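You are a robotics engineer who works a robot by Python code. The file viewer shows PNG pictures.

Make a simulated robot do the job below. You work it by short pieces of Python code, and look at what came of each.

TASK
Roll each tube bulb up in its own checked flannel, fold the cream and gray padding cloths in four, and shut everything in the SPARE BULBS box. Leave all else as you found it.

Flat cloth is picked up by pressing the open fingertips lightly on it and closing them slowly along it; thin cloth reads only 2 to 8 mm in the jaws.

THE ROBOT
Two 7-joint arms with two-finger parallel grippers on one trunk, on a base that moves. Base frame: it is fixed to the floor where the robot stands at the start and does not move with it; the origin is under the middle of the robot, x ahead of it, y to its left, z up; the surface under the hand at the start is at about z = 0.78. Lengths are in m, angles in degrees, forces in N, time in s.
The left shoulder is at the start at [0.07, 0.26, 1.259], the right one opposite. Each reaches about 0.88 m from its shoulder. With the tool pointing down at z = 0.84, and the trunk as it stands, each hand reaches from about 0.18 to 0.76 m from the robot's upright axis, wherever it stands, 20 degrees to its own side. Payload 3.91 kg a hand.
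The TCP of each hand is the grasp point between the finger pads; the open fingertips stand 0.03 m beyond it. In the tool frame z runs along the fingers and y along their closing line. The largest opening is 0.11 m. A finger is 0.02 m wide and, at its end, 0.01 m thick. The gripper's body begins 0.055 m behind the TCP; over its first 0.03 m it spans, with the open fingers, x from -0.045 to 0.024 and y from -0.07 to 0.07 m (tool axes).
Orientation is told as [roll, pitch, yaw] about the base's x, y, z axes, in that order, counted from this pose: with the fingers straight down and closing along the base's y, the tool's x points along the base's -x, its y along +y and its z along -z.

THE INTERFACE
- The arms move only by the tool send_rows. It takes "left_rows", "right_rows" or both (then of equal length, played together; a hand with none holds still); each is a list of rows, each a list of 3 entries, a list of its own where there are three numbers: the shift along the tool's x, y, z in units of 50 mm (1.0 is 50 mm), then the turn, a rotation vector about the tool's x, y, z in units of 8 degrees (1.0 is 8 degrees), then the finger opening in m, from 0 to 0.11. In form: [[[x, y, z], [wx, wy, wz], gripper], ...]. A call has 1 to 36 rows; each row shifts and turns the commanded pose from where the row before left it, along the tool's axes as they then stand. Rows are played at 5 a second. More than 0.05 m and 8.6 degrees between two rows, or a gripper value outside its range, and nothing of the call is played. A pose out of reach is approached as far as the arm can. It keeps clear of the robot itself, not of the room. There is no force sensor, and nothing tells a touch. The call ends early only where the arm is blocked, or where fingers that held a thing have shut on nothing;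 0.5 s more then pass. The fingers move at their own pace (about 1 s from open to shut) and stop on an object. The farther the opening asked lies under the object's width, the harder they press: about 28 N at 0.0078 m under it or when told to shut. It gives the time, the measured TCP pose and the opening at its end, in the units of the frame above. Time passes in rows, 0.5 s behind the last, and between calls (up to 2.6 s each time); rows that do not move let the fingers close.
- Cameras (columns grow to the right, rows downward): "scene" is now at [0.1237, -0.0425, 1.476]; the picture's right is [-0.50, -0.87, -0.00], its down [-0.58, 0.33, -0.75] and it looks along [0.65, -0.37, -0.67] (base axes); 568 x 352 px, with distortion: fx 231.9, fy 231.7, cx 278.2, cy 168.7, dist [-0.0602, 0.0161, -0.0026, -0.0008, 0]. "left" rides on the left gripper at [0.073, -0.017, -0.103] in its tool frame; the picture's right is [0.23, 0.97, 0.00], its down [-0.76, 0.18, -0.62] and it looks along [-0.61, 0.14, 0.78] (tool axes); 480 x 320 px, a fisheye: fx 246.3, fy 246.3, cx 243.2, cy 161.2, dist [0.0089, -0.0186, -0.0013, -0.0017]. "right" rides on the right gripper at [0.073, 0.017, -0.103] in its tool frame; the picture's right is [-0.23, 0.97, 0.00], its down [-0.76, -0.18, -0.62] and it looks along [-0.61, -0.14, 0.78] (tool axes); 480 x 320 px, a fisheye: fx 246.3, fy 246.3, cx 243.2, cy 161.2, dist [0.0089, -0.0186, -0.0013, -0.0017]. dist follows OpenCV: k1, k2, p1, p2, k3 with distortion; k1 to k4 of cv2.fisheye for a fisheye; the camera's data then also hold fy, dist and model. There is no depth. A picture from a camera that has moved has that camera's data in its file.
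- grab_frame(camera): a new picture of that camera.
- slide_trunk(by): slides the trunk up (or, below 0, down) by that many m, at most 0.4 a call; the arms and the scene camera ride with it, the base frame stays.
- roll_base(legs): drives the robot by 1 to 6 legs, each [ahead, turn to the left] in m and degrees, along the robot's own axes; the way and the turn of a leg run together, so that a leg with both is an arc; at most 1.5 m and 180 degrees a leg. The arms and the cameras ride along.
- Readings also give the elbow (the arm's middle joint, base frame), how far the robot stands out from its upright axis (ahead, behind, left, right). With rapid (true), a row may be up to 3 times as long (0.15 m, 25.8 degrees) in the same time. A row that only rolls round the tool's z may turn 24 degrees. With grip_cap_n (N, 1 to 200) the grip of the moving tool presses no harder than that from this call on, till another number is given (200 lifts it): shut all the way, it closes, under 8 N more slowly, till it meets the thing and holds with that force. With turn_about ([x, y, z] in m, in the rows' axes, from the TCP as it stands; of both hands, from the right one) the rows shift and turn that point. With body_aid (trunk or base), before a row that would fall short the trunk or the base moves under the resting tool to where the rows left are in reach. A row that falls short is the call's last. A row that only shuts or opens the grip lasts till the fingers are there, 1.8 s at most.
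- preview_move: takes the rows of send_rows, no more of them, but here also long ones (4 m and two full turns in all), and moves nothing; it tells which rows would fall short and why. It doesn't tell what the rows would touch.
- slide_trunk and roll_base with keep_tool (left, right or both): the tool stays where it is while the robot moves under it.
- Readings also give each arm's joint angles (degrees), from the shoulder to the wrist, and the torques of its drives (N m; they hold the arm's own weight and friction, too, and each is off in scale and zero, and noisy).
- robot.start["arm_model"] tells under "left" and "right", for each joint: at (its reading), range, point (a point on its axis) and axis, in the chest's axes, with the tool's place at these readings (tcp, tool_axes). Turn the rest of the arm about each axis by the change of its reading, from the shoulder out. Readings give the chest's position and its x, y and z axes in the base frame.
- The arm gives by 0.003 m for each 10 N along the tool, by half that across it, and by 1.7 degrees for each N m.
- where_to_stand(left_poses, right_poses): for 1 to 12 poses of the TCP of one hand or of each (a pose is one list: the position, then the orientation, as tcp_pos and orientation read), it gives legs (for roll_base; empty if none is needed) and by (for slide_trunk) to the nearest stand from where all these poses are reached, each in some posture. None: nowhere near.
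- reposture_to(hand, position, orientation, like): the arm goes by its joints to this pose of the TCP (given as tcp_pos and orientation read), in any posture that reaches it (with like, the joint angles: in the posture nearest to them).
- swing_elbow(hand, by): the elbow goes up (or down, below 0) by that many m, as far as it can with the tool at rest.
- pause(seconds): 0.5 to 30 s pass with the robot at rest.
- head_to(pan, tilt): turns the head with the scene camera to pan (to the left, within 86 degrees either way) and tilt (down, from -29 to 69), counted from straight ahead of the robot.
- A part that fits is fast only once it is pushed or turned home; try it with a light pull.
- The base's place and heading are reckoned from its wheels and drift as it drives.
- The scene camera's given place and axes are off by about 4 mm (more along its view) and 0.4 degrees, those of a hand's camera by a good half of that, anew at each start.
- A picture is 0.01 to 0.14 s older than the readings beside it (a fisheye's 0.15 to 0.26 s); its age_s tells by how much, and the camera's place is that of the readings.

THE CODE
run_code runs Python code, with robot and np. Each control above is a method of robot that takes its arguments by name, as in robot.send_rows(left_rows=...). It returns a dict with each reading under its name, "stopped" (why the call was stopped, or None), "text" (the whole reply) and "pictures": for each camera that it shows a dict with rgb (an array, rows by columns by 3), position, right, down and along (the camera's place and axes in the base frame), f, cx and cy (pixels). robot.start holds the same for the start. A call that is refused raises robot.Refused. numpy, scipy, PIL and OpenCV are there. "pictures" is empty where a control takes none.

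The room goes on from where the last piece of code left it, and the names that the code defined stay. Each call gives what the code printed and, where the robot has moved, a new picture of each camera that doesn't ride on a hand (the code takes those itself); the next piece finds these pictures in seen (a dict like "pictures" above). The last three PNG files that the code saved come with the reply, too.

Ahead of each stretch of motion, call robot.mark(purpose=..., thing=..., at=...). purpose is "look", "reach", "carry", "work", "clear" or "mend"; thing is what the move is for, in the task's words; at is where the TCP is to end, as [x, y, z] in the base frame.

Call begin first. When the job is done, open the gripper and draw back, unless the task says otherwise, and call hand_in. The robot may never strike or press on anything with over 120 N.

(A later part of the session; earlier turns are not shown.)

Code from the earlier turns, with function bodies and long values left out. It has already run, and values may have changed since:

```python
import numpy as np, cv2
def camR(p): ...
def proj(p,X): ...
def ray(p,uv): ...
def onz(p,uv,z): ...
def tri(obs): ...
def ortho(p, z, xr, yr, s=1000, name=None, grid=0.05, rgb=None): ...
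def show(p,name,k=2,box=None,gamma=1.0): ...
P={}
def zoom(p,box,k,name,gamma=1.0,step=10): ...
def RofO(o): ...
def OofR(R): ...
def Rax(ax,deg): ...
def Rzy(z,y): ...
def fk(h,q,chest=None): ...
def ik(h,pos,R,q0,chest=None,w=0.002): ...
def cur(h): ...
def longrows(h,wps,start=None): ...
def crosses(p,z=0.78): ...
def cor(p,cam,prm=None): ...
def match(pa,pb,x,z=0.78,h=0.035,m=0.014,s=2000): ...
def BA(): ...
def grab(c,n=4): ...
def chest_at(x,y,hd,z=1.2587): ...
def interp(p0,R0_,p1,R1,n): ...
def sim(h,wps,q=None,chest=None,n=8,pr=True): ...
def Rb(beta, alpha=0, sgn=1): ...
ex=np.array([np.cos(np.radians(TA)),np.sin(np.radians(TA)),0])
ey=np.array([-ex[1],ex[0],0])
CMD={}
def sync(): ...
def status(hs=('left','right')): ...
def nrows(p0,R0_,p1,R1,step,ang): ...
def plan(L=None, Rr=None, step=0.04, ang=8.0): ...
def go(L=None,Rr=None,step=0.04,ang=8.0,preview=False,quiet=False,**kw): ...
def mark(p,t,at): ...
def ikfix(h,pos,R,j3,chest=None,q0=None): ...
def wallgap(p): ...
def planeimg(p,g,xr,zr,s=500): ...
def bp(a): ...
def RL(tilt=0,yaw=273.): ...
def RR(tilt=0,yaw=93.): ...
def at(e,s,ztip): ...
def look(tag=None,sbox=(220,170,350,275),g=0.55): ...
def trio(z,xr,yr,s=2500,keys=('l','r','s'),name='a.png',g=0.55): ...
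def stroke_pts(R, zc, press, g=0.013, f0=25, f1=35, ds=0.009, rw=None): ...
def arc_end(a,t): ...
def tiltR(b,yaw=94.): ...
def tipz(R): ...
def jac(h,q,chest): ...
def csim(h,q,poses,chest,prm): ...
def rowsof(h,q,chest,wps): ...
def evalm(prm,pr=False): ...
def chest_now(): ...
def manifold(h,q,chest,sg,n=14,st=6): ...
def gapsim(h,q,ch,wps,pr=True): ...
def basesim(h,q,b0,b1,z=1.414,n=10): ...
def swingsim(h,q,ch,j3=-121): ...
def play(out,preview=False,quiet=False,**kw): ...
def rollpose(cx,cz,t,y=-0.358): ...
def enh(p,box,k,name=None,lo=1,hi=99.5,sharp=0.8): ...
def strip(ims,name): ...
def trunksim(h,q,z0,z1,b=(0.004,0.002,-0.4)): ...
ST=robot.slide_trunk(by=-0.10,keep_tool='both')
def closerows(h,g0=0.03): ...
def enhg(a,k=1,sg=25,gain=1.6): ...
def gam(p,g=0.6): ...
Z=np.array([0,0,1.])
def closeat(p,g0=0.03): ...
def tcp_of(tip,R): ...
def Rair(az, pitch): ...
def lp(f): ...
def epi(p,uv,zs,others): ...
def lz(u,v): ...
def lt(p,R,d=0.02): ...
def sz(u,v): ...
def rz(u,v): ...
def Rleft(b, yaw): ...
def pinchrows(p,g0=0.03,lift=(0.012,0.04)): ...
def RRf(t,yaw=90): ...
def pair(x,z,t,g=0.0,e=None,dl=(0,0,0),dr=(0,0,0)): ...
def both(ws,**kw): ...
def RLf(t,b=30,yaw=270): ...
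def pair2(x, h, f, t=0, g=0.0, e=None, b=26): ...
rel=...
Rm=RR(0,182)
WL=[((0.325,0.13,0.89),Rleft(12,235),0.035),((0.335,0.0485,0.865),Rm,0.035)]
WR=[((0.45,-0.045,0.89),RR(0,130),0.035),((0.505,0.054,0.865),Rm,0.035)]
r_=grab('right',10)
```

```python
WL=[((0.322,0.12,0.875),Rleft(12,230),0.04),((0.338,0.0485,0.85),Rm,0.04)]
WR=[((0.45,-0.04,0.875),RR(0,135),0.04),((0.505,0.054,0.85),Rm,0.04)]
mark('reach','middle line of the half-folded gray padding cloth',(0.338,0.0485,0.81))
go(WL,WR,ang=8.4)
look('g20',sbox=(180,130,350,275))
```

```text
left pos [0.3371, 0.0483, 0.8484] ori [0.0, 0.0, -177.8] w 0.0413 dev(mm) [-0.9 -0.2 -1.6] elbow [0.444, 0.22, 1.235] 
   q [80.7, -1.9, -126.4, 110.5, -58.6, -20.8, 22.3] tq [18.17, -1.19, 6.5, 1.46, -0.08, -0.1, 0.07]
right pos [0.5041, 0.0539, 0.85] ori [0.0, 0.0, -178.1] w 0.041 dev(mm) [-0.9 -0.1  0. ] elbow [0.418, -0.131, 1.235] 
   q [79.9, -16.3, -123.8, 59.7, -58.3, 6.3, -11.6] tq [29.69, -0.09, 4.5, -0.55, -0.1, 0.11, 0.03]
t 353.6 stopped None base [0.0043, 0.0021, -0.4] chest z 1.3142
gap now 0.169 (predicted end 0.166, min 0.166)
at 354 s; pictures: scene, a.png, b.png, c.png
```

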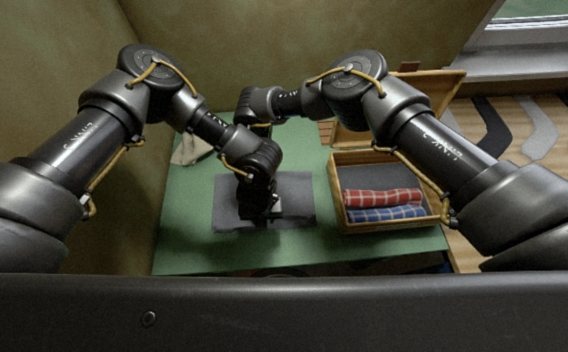

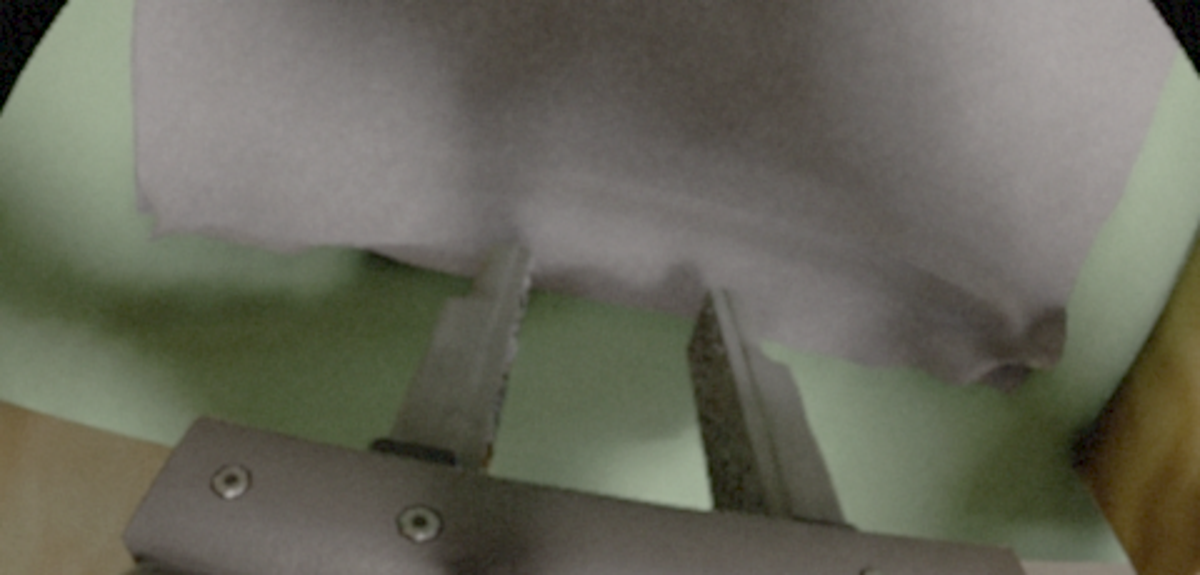

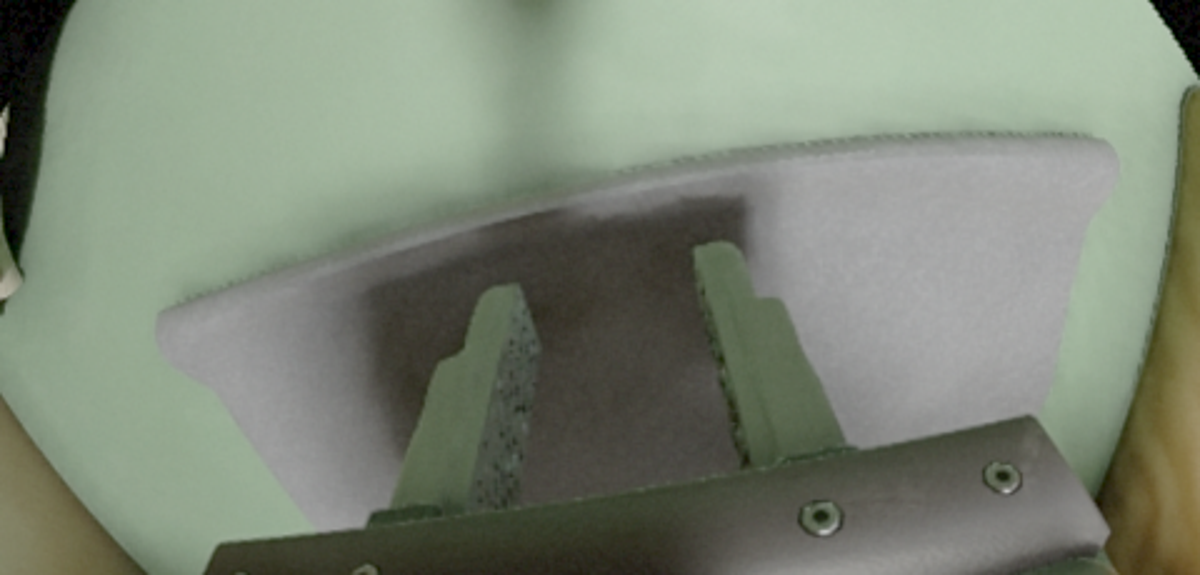

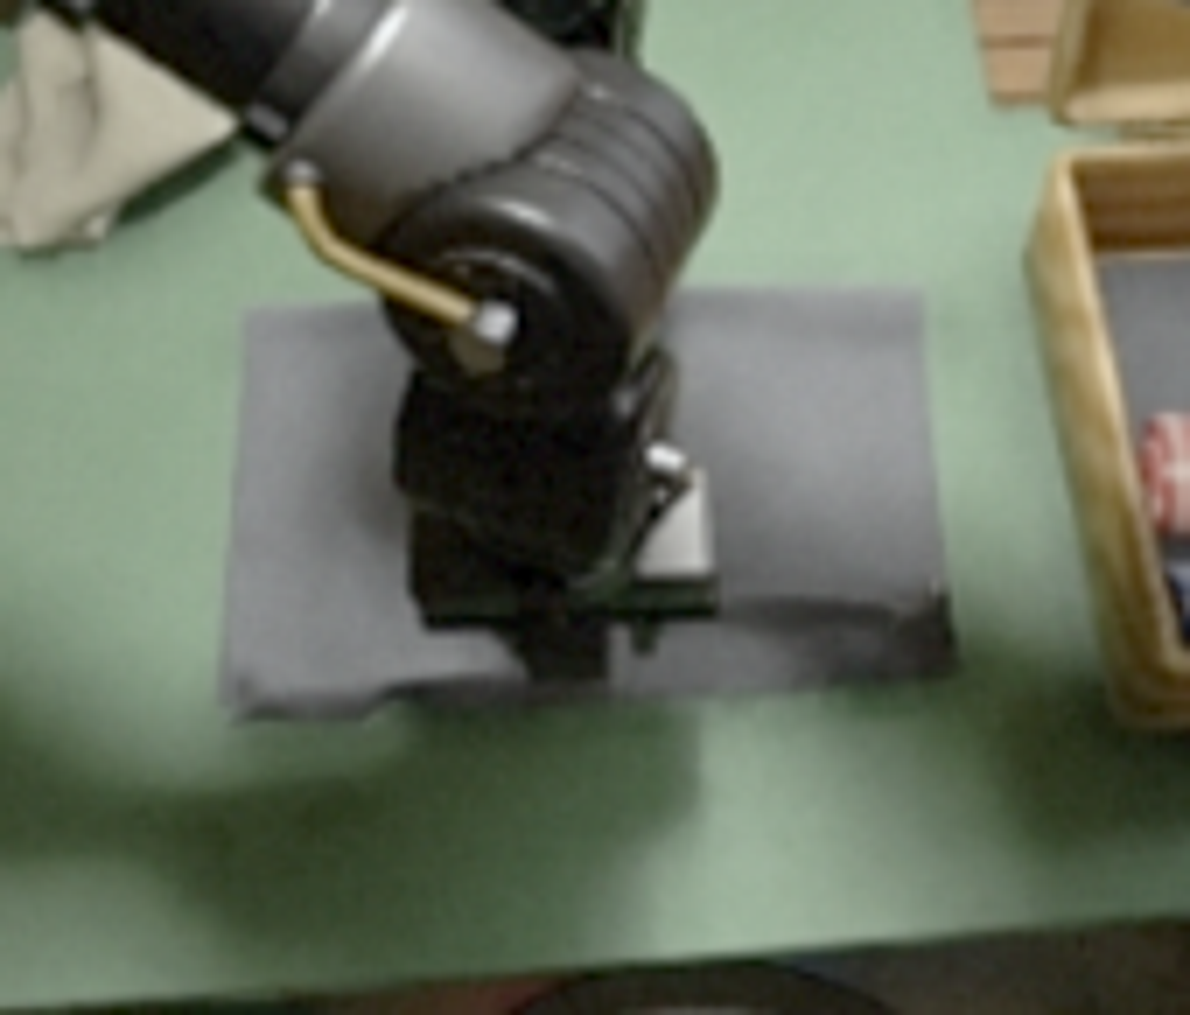

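```python
pl=np.array([0.338,0.0485,0.8097]); prr=np.array([0.504,0.054,0.8092])
def pinchrows(p,g0=0.03,lift=(0.012,0.04)):
    p=np.array(p,float)
    return [(p+0.008*Z,None,g0,1),(p,None,g0,1)]+closeat(p,g0)+[(p-0.0001*Z,None,0.0,1),(p,None,0.0,1)]+[(p+h*Z,None,0.0,1) for h in lift]
go(pinchrows(pl,0.04,(0.01,0.03,0.055)),pinchrows(prr,0.04,(0.01,0.03,0.055)),grip_cap_n=22)
look('g21',sbox=(180,130,350,275))
```

```text
left pos [0.3372, 0.0479, 0.863] ori [-0.2, 0.2, -177.7] w 0.0058 dev(mm) [-0.8 -0.6 -1.7] elbow [0.445, 0.225, 1.238] 
   q [80.9, -0.9, -123.0, 112.3, -62.6, -20.6, 23.8] tq [17.61, -2.25, 6.26, 2.07, 0.01, 0.22, 0.11]
right pos [0.5033, 0.0542, 0.8641] ori [-0.1, -0.1, -177.8] w 0.0029 dev(mm) [-0.7  0.2 -0.1] elbow [0.422, -0.141, 1.234] 
   q [79.4, -14.5, -117.4, 60.8, -63.4, 2.6, -14.3] tq [30.36, -0.46, 4.92, -1.34, -0.08, -0.13, -0.01]
t 359.5 stopped None base [0.0043, 0.0021, -0.4] chest z 1.3141
gap now 0.164 (predicted end 0.158, min 0.152)
at 360 s; pictures: scene, a.png, b.png, c.png
```

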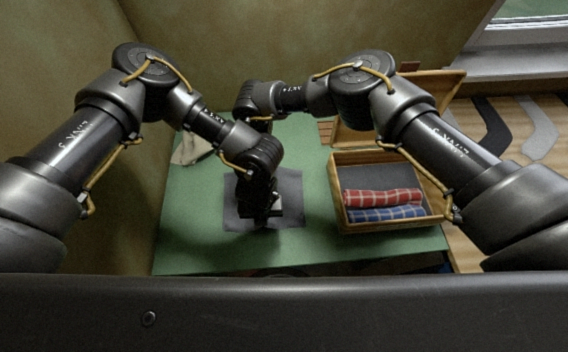

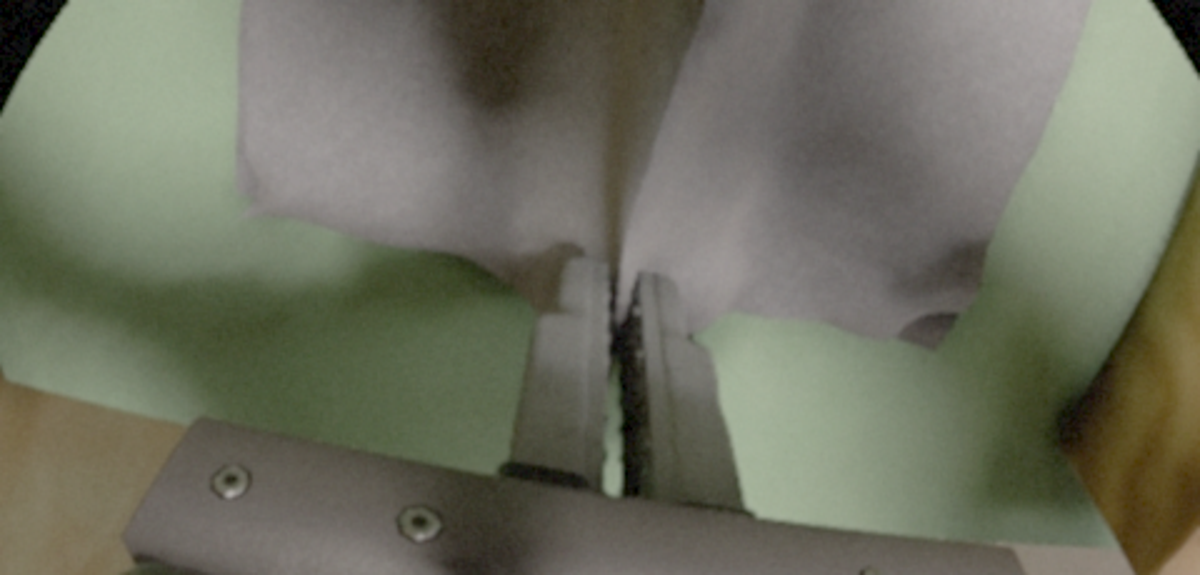

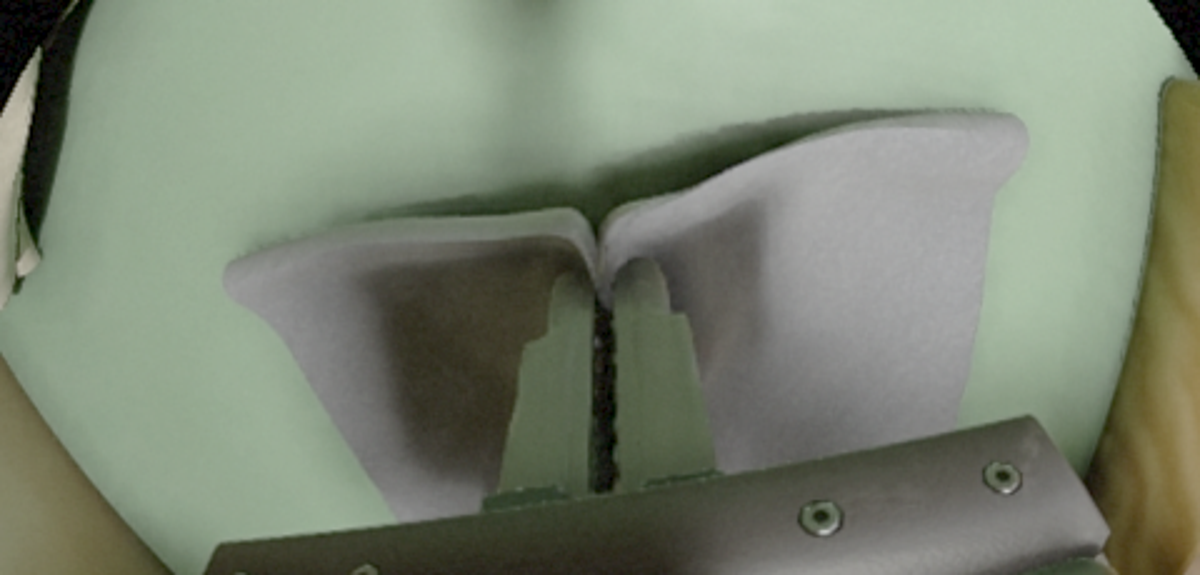

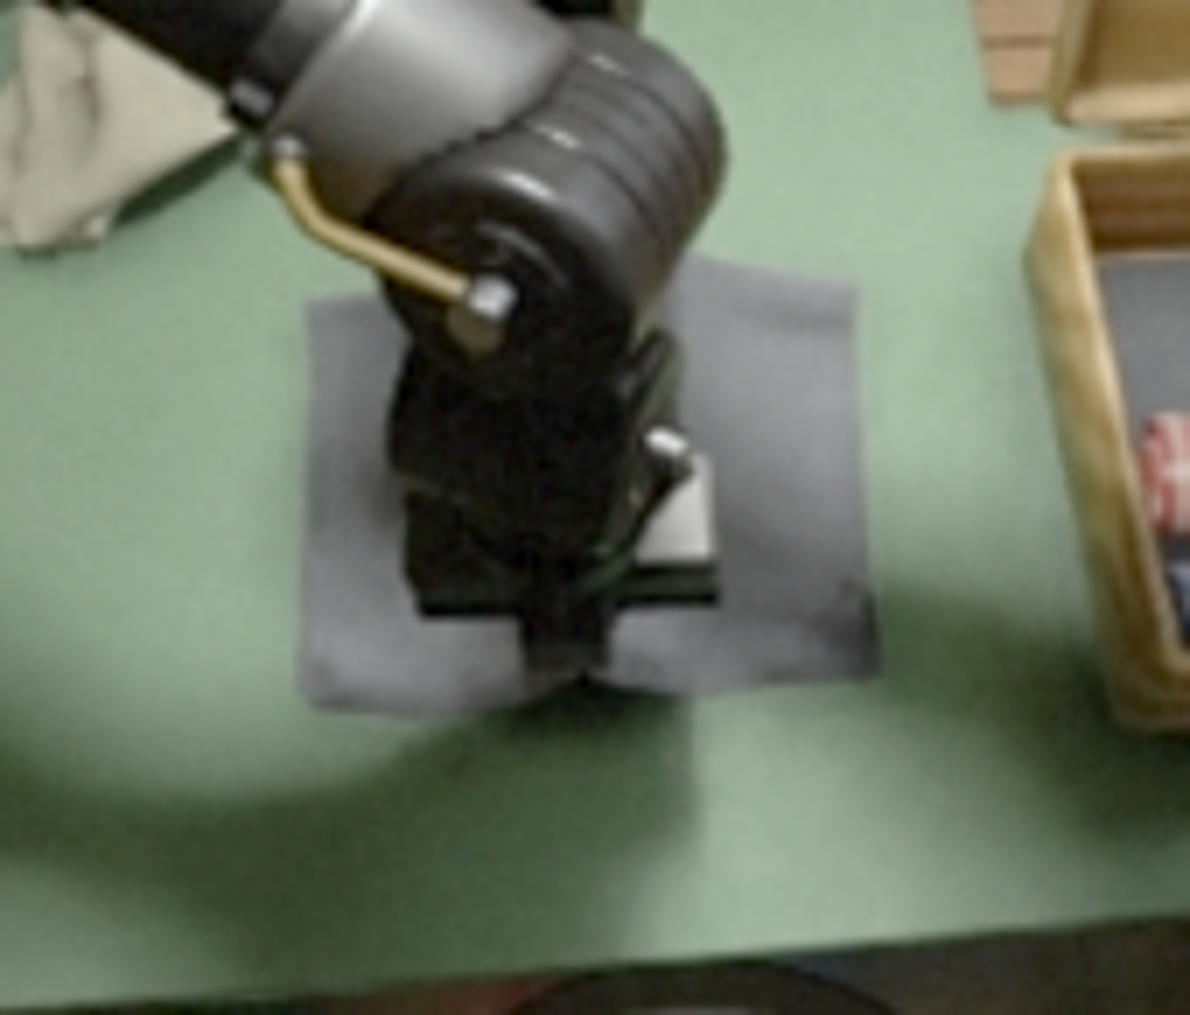

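```python
HD=0.5*np.linalg.norm((CMD['left'][0]-CMD['right'][0])[:2]); print(HD)
def pk(c,phi,ztip,t=0,g=0.0,e=None):
    a=np.radians(phi); d=np.array([np.cos(a),np.sin(a),0]); R=Rax(d,-t)@RofO([0,0,phi]); c3=np.array([c[0],c[1],ztip])
    A=(tcp_of(c3+HD*d,R),R,g); B=(tcp_of(c3-HD*d,R),R,g)
    return (A+(e,),B+(e,)) if e else (A,B)
c0=0.5*(CMD['left'][0]+CMD['right'][0])[:2]
wsA=[pk(c0,182,0.93),pk(c0+[0,-0.005],172,0.99),pk((0.405,-0.01),140,1.05),pk((0.396,-0.026),124,1.06)]
ch=chest_now()
ql=gapsim('left',ST['left_joint angles'],ch,[(w[0][0],w[0][1],0.03) for w in wsA]); qr=gapsim('right',ST['right_joint angles'],ch,[(w[1][0],w[1][1],0.03) for w in wsA])
ch2=chest_at(0.004,0.002,-30.4,1.314)
def boxpt(e,s): return (np.array([0.322,-0.34])+e*ex[:2]+s*ey[:2])   # e from the inner front wall, s to the left
wsB=[pk(boxpt(-0.04,0.0),94.2,1.06),pk(boxpt(-0.045,0),94.2,0.97),pk(boxpt(0.03,0),94.2,0.925,5),pk(boxpt(0.13,0),94.2,0.895,12),pk(boxpt(0.165,0),94.2,0.84,18),pk(boxpt(0.165,0),94.2,0.815,18)]
for i in range(1,len(wsB)+1):
    gapsim('left',ql,ch2,[(w[0][0],w[0][1],0.03) for w in wsB[:i]]); gapsim('right',qr,ch2,[(w[1][0],w[1][1],0.03) for w in wsB[:i]])
print(wsB[-1][0][1].round(2))
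both(wsA,preview=True)
```

```text
0.08304554473299575
  -> [ 116.    1. -110.  130.  -59.    8.  -20.] elbow [0.419 0.238 1.472] gap min 0.149 end 0.149
  -> [ 112.   12. -112.  117.  -66.   12.   68.] elbow [ 0.423 -0.315  1.444] gap min 0.534 end 0.702
  -> [ 115.  -16. -108.  105.  -59.   17.  -24.] elbow [ 0.409 -0.088  1.458] gap min 0.411 end 0.474
  -> [ 117.   30. -123.  120.  -62.   11.   51.] elbow [ 0.117 -0.557  1.456] gap min 0.869 end 0.921
  -> [ 104.  -19. -115.  101.  -59.    7.  -26.] elbow [ 0.414 -0.112  1.383] gap min 0.411 end 0.499
  -> [ 105.   29. -125.  117.  -60.   -0.   49.] elbow [ 0.139 -0.568  1.385] gap min 0.869 end 0.934
  -> [  98.  -16. -122.   95.  -60.    2.  -36.] elbow [ 0.438 -0.099  1.349] gap min 0.411 end 0.488
  -> [  97.   24. -123.  102.  -56.   -3.   42.] elbow [ 0.175 -0.549  1.339] gap min 0.869 end 0.917
  -> [  94.  -11. -126.   85.  -62.   -3.  -49.] elbow [ 0.464 -0.078  1.319] gap min 0.411 end 0.468
  -> [  90.   16. -121.   82.  -50.   -2.   34.] elbow [ 0.215 -0.511  1.301] gap min 0.869 end 0.882
  -> [  85.  -12. -128.   75.  -63.  -11.  -55.] elbow [ 0.458 -0.079  1.263] gap min 0.411 end 0.469
  -> [  83.   13. -121.   72.  -41.   -6.   27.] elbow [ 0.221 -0.496  1.25 ] gap min 0.867 end 0.868
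  -> [  81.  -12. -128.   71.  -62.  -12.  -58.] elbow [ 0.453 -0.078  1.239] gap min 0.411 end 0.467
  -> [  80.   12. -121.   69.  -39.   -6.   25.] elbow [ 0.222 -0.489  1.23 ] gap min 0.860 end 0.860
[[ 0.07 -0.95  0.31]
 [-1.   -0.07  0.02]
 [-0.   -0.31 -0.95]]
11 rows: every row is in reach
at 360 s; pictures: scene
```

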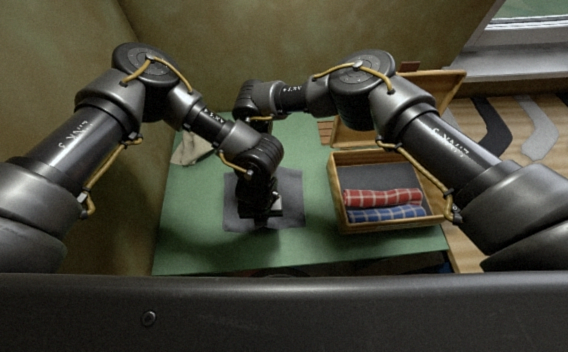

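```python
wsA=[pk(c0,182,0.93),pk(c0+[0,-0.005],174,0.99),pk((0.405,-0.005),143,1.045),pk((0.395,-0.01),129,1.06)]
mark('work','fold the gray padding cloth in four',wsA[-1][0][0])
both(wsA,step=0.035)
look('g22',sbox=(200,110,370,255))
```

```text
left pos [0.3412, 0.0544, 1.0882] ori [-0.2, 0.0, 129.2] w 0.0058 dev(mm) [-1.5 -0.1 -1.8] elbow [0.434, 0.254, 1.437] 
   q [110.0, 4.1, -103.0, 132.8, -68.4, 7.0, -12.5] tq [17.23, 2.11, 6.11, -0.83, -0.22, 0.15, 0.01]
right pos [0.4458, -0.0746, 1.0892] ori [-0.3, 0.0, 129.2] w 0.0029 dev(mm) [-1.5 -0.1 -0.8] elbow [0.427, -0.298, 1.436] 
   q [110.4, 9.8, -109.7, 113.9, -67.3, 11.8, 63.3] tq [27.61, 2.08, 5.57, -1.52, -0.55, 0.0, -0.01]
t 363.0 stopped None base [0.0043, 0.0021, -0.4] chest z 1.314
gap now 0.134 (predicted end 0.141, min 0.140)
at 364 s; pictures: scene, a.png, b.png, c.png
```

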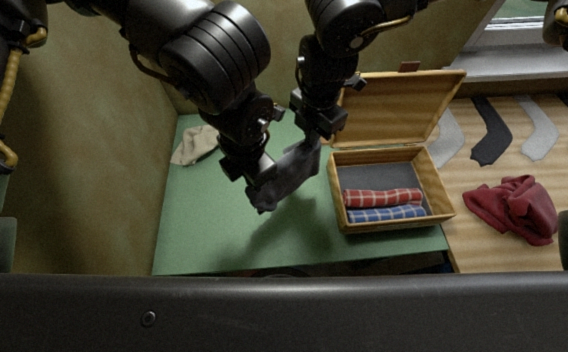

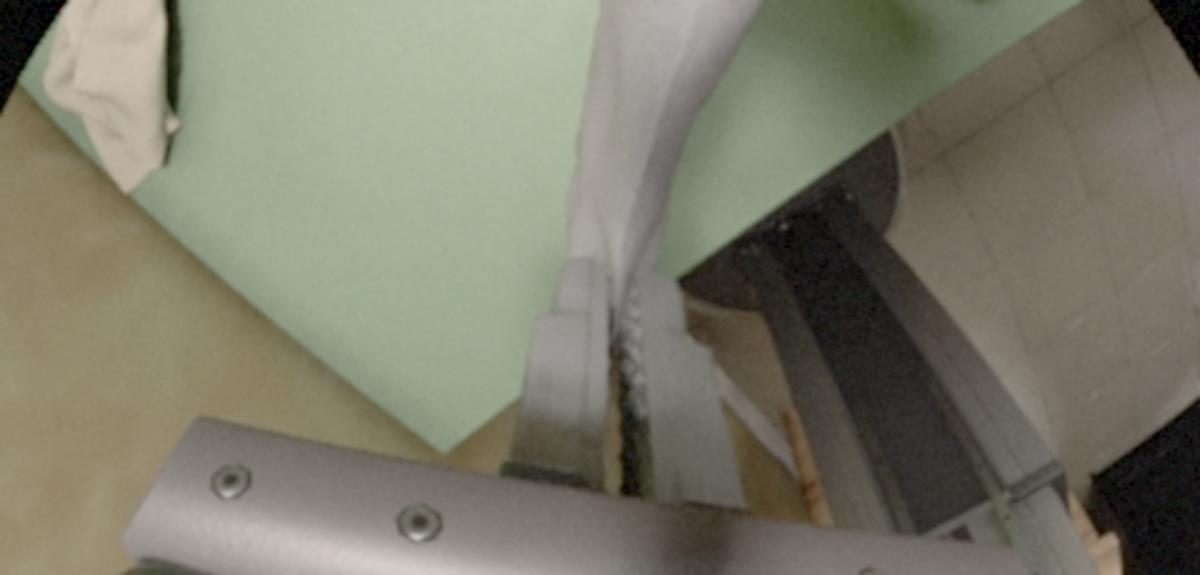

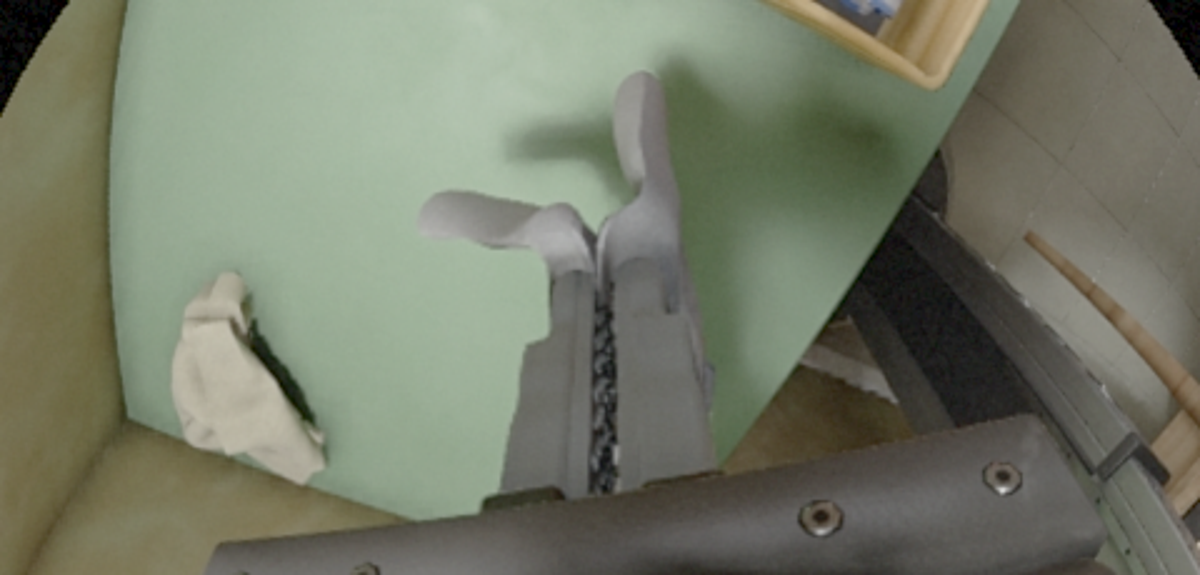

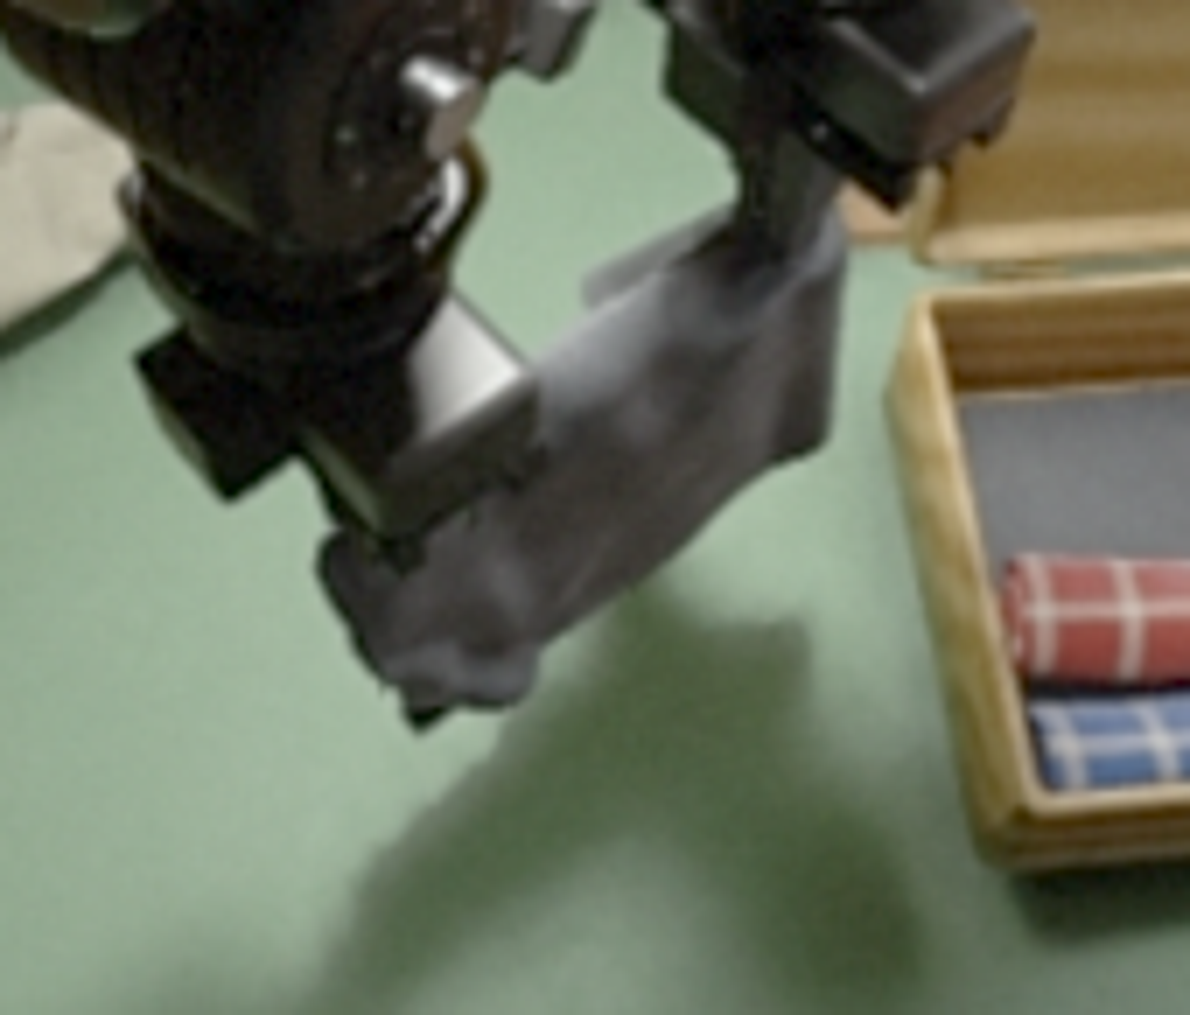

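```python
mark('carry','folded gray padding cloth to the SPARE BULBS box',(0.49,-0.33,0.845))
ST=robot.roll_base(legs=[[0,-35]]); sync(); status()
print(ST['stopped'])
s=grab('scene',6); P['s']=s
ortho(s,0.878,(0.24,0.62),(-0.56,-0.10),s=2400,name='a.png',grid=0.02,rgb=gam(s))
show(grab('right',4),'b.png',gamma=0.55,k=2.5)
```

```text
left pos [0.3117, -0.1474, 1.0883] ori [-0.2, 0.0, 94.5] w 0.0055 dev(mm) [0. 0. 0.] elbow [0.501, -0.036, 1.437] 
   q [110.0, 4.1, -103.0, 132.7, -68.4, 7.1, -12.5] tq [17.46, 1.47, 6.38, -0.84, -0.1, 0.05, 0.01]
right pos [0.3239, -0.3131, 1.0894] ori [-0.1, 0.1, 94.0] w 0.0029 dev(mm) [0. 0. 0.] elbow [0.181, -0.487, 1.436] 
   q [110.4, 9.7, -109.6, 113.8, -67.4, 11.9, 63.7] tq [28.06, 1.85, 5.42, -1.44, -0.44, 0.06, 0.04]
t 366.5 stopped None base [0.0032, -0.0004, -35.0] chest z 1.314
None
at 368 s; pictures: scene, a.png, b.png
```

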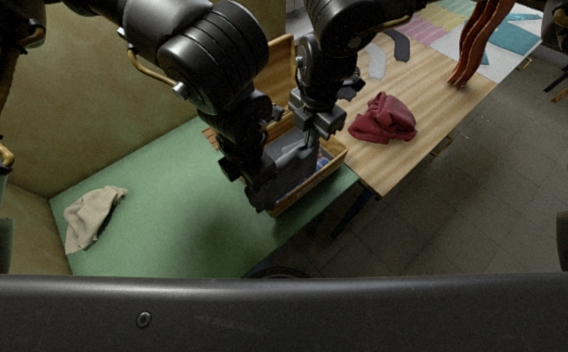

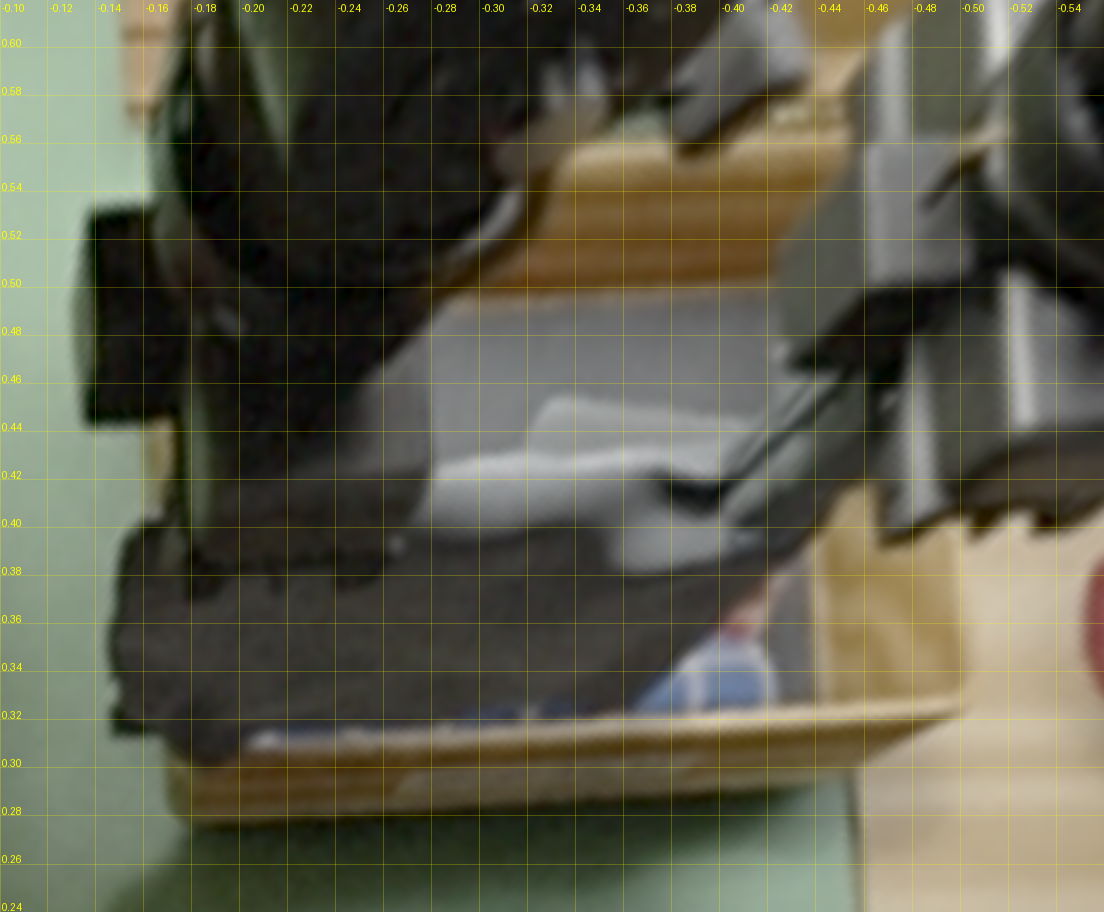

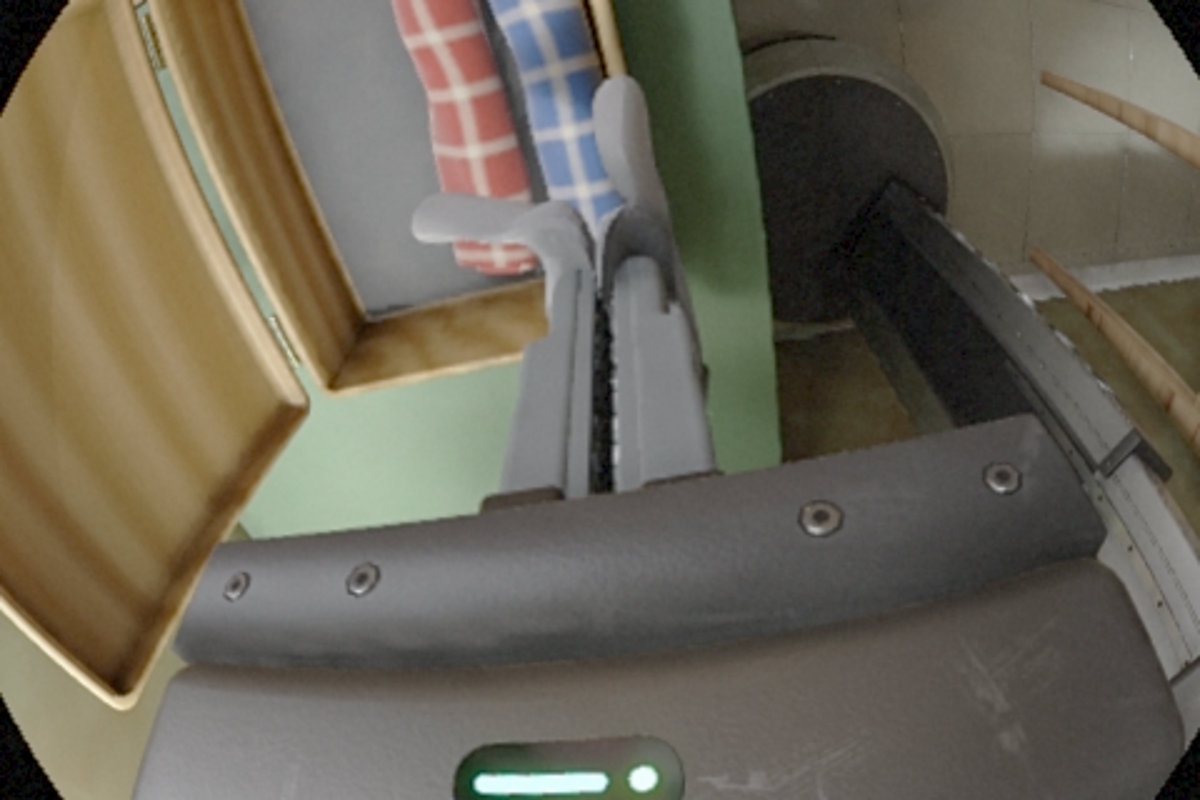

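```python
wsB=[pk(boxpt(0.07,0.02),94.2,1.06,5),pk(boxpt(0.15,0.003),94.2,1.02,11),pk(boxpt(0.185,0.003),94.2,0.96,13),pk(boxpt(0.16,0.003),94.2,0.925,10),pk(boxpt(0.09,0.003),94.2,0.888,5),pk(boxpt(0.04,0.003),94.2,0.865,0)]
ch=chest_now()
for i in (2,3,6):
    gapsim('left',ST['left_joint angles'],ch,[(w[0][0],w[0][1],0.03) for w in wsB[:i]]); gapsim('right',ST['right_joint angles'],ch,[(w[1][0],w[1][1],0.03) for w in wsB[:i]])
both(wsB,step=0.03,preview=True)
def armpts(h,q,ch):
    T,A,ps=fk(h,q,ch); return ps[[3,5]].round(3),T.round(3)
for i in (2,3):
    for k,h in enumerate(('left','right')):
        q=gapsim(h,ST[h+'_joint angles'],ch,[(w[k][0],w[k][1],0.03) for w in wsB[:i]],pr=False); print(h,armpts(h,q,ch))
```

```text
-> [ 111.   -1. -123.   99.  -62.    8.  -43.] elbow [ 0.484 -0.06   1.434] gap min 0.430 end 0.451
  -> [ 105.    6. -121.   78.  -54.   14.   36.] elbow [ 0.206 -0.475  1.394] gap min 0.845 end 0.846
  -> [ 103.   -0. -127.   93.  -61.    2.  -49.] elbow [ 0.499 -0.063  1.382] gap min 0.430 end 0.456
  -> [  96.    1. -122.   66.  -51.   12.   31.] elbow [ 0.229 -0.455  1.339] gap min 0.826 end 0.827
  -> [  88.   -6. -121.   93.  -59.   -4.  -43.] elbow [ 0.478 -0.093  1.283] gap min 0.430 end 0.484
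  -> [  89.   11. -123.   83.  -57.    2.   34.] elbow [ 0.19  -0.505  1.288] gap min 0.826 end 0.875
17 rows: every row is in reach
left (array([[ 0.484, -0.06 ,  1.434],
       [ 0.423, -0.246,  1.236]]), array([ 0.46 , -0.244,  1.049]))
right (array([[ 0.206, -0.475,  1.394],
       [ 0.436, -0.412,  1.236]]), array([ 0.472, -0.409,  1.049]))
left (array([[ 0.499, -0.063,  1.382],
       [ 0.451, -0.244,  1.174]]), array([ 0.493, -0.241,  0.989]))
right (array([[ 0.229, -0.455,  1.339],
       [ 0.463, -0.41 ,  1.174]]), array([ 0.506, -0.407,  0.989]))
at 368 s; pictures: scene
```

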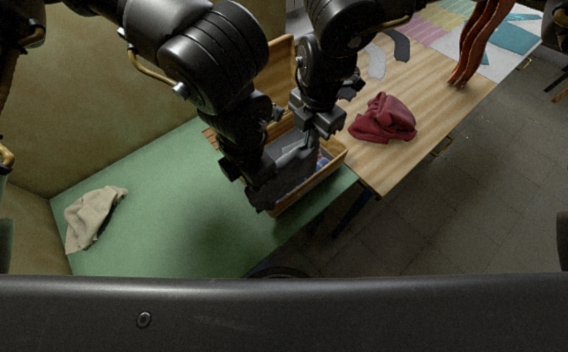

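```python
both(wsB,step=0.03)
look('g23',sbox=(200,90,370,235))
show(P['l'],'a.png',gamma=0.55,k=2.5); show(P['r'],'b.png',gamma=0.55,k=2.5)
```

```text
left pos [0.3547, -0.253, 0.8948] ori [-0.1, -0.3, 94.4] w 0.0055 dev(mm) [-0.9 -1.7 -0.2] elbow [0.475, -0.096, 1.284] 
   q [88.0, -6.1, -121.4, 92.3, -59.2, -3.0, -42.3] tq [20.56, -0.41, 6.67, -0.39, -0.06, -0.04, 0.04]
right pos [0.3679, -0.4175, 0.8952] ori [-0.2, -0.2, 94.4] w 0.0029 dev(mm) [ 0.1 -0.6  0.2] elbow [0.191, -0.505, 1.291] 
   q [89.4, 10.7, -124.2, 83.5, -55.6, 3.1, 34.3] tq [32.55, 0.99, 4.83, -0.68, -0.19, 0.07, -0.01]
t 372.6 stopped None base [0.0032, -0.0004, -35.0] chest z 1.313
gap now 0.487 (predicted end 0.484, min 0.430)
at 373 s; pictures: scene, c.png, a.png, b.png
```

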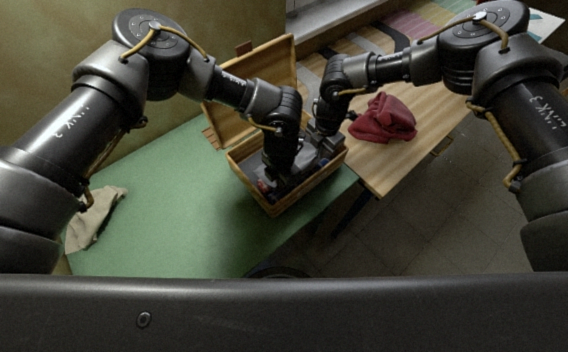

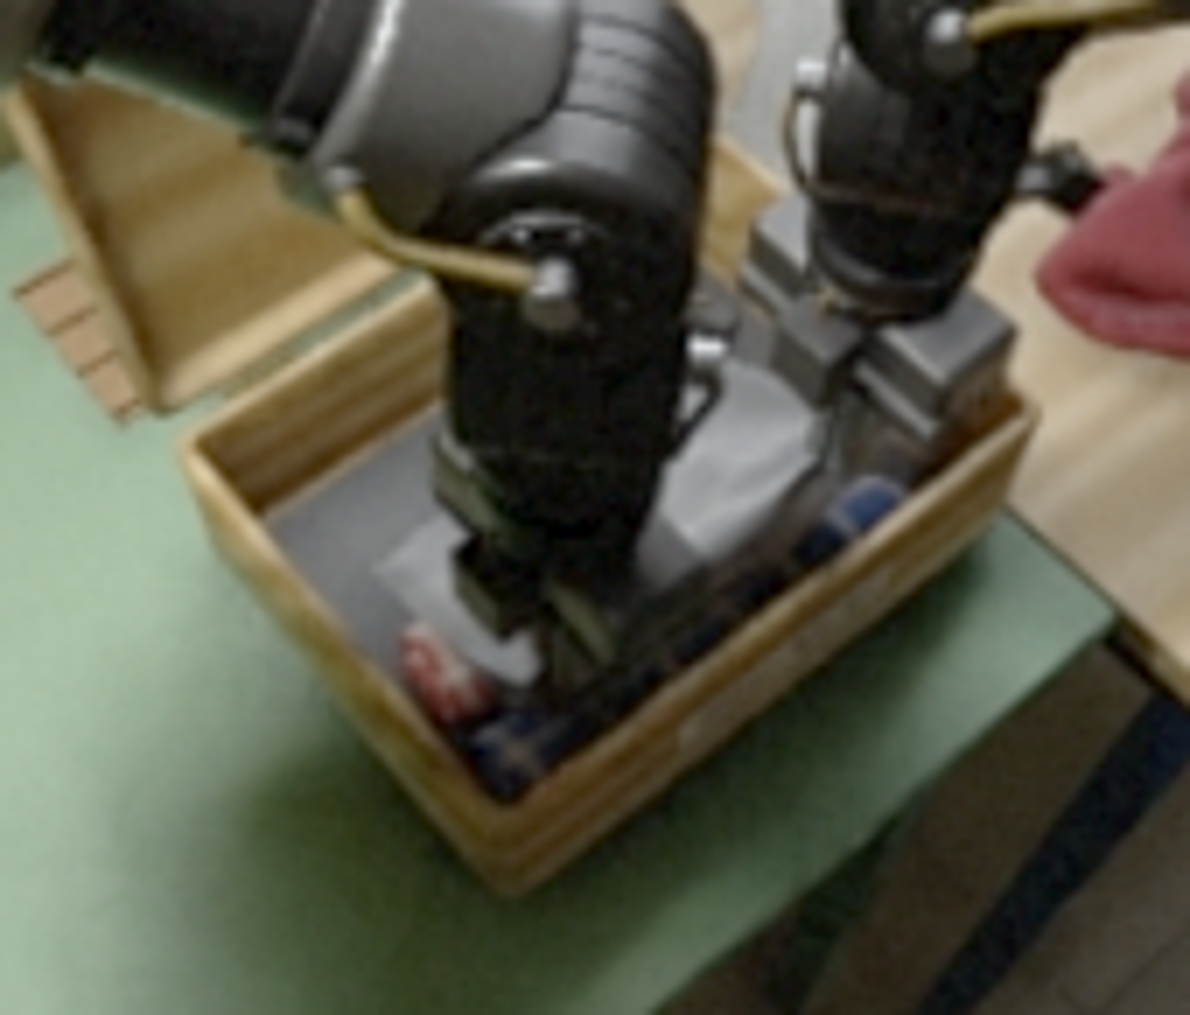

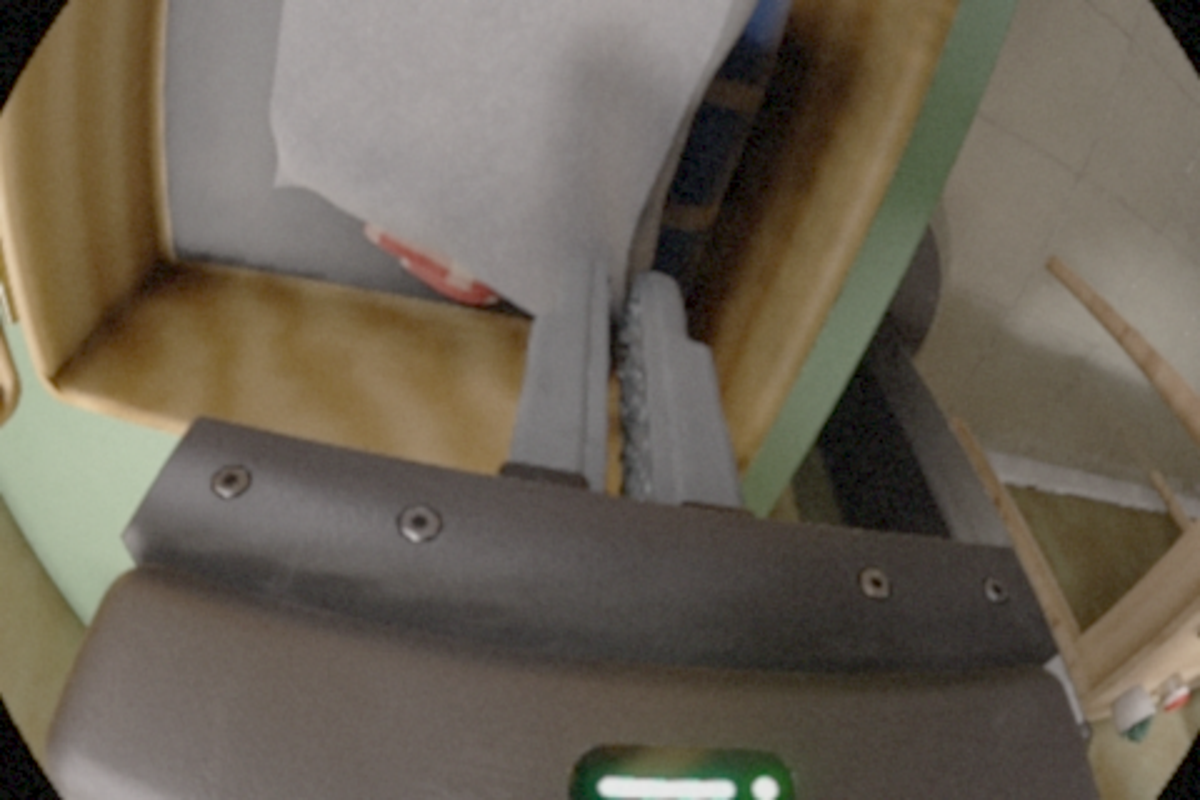

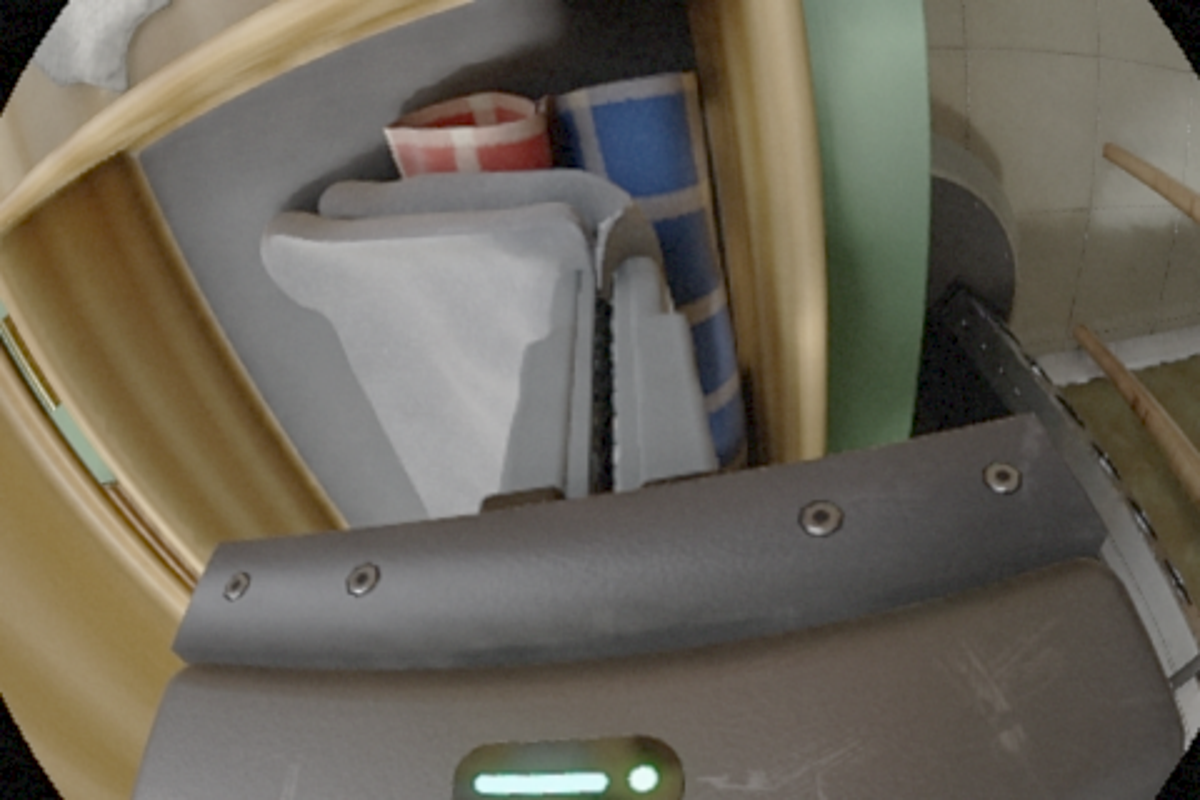

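```python
ws=[pk(boxpt(0.037,0.003),94.2,0.855,0,e=1),pk(boxpt(0.036,0.003),94.2,0.854,0,g=0.016,e=1),pk(boxpt(0.035,0.003),94.2,0.856,0,g=0.024,e=1),pk(boxpt(0.035,0.003),94.2,0.862,0,g=0.024,e=1),pk(boxpt(0.035,0.003),94.2,0.878,0,g=0.024,e=1),pk(boxpt(0.035,0.003),94.2,0.91,0,g=0.026,e=1),pk(boxpt(0.03,0.02),94.2,0.965,0,g=0.03,e=2)]
mark('clear','folded gray padding cloth',ws[-1][0][0])
both(ws)
look('g24',sbox=(200,90,370,235))
show(P['l'],'a.png',gamma=0.55,k=2.5); show(P['r'],'b.png',gamma=0.55,k=2.5)
```

```text
left pos [0.3437, -0.2371, 0.9951] ori [0.0, 0.0, 94.4] w 0.0302 dev(mm) [-0.7 -2.1  0.1] elbow [0.49, -0.079, 1.358] 
   q [98.4, -2.4, -112.6, 106.4, -65.6, 1.7, -32.9] tq [19.56, 0.72, 6.91, -1.17, -0.07, 0.02, 0.04]
right pos [0.3565, -0.4016, 0.9946] ori [0.0, 0.2, 94.5] w 0.0298 dev(mm) [-0.  -0.9 -0.4] elbow [0.178, -0.515, 1.365] 
   q [100.1, 13.2, -119.1, 96.6, -62.6, 6.6, 42.8] tq [30.39, 0.83, 5.71, -1.0, -0.06, 0.19, -0.04]
t 374.9 stopped None base [0.0032, -0.0004, -35.0] chest z 1.3146
gap now 0.471 (predicted end 0.472, min 0.471)
at 375 s; pictures: scene, c.png, a.png, b.png
```

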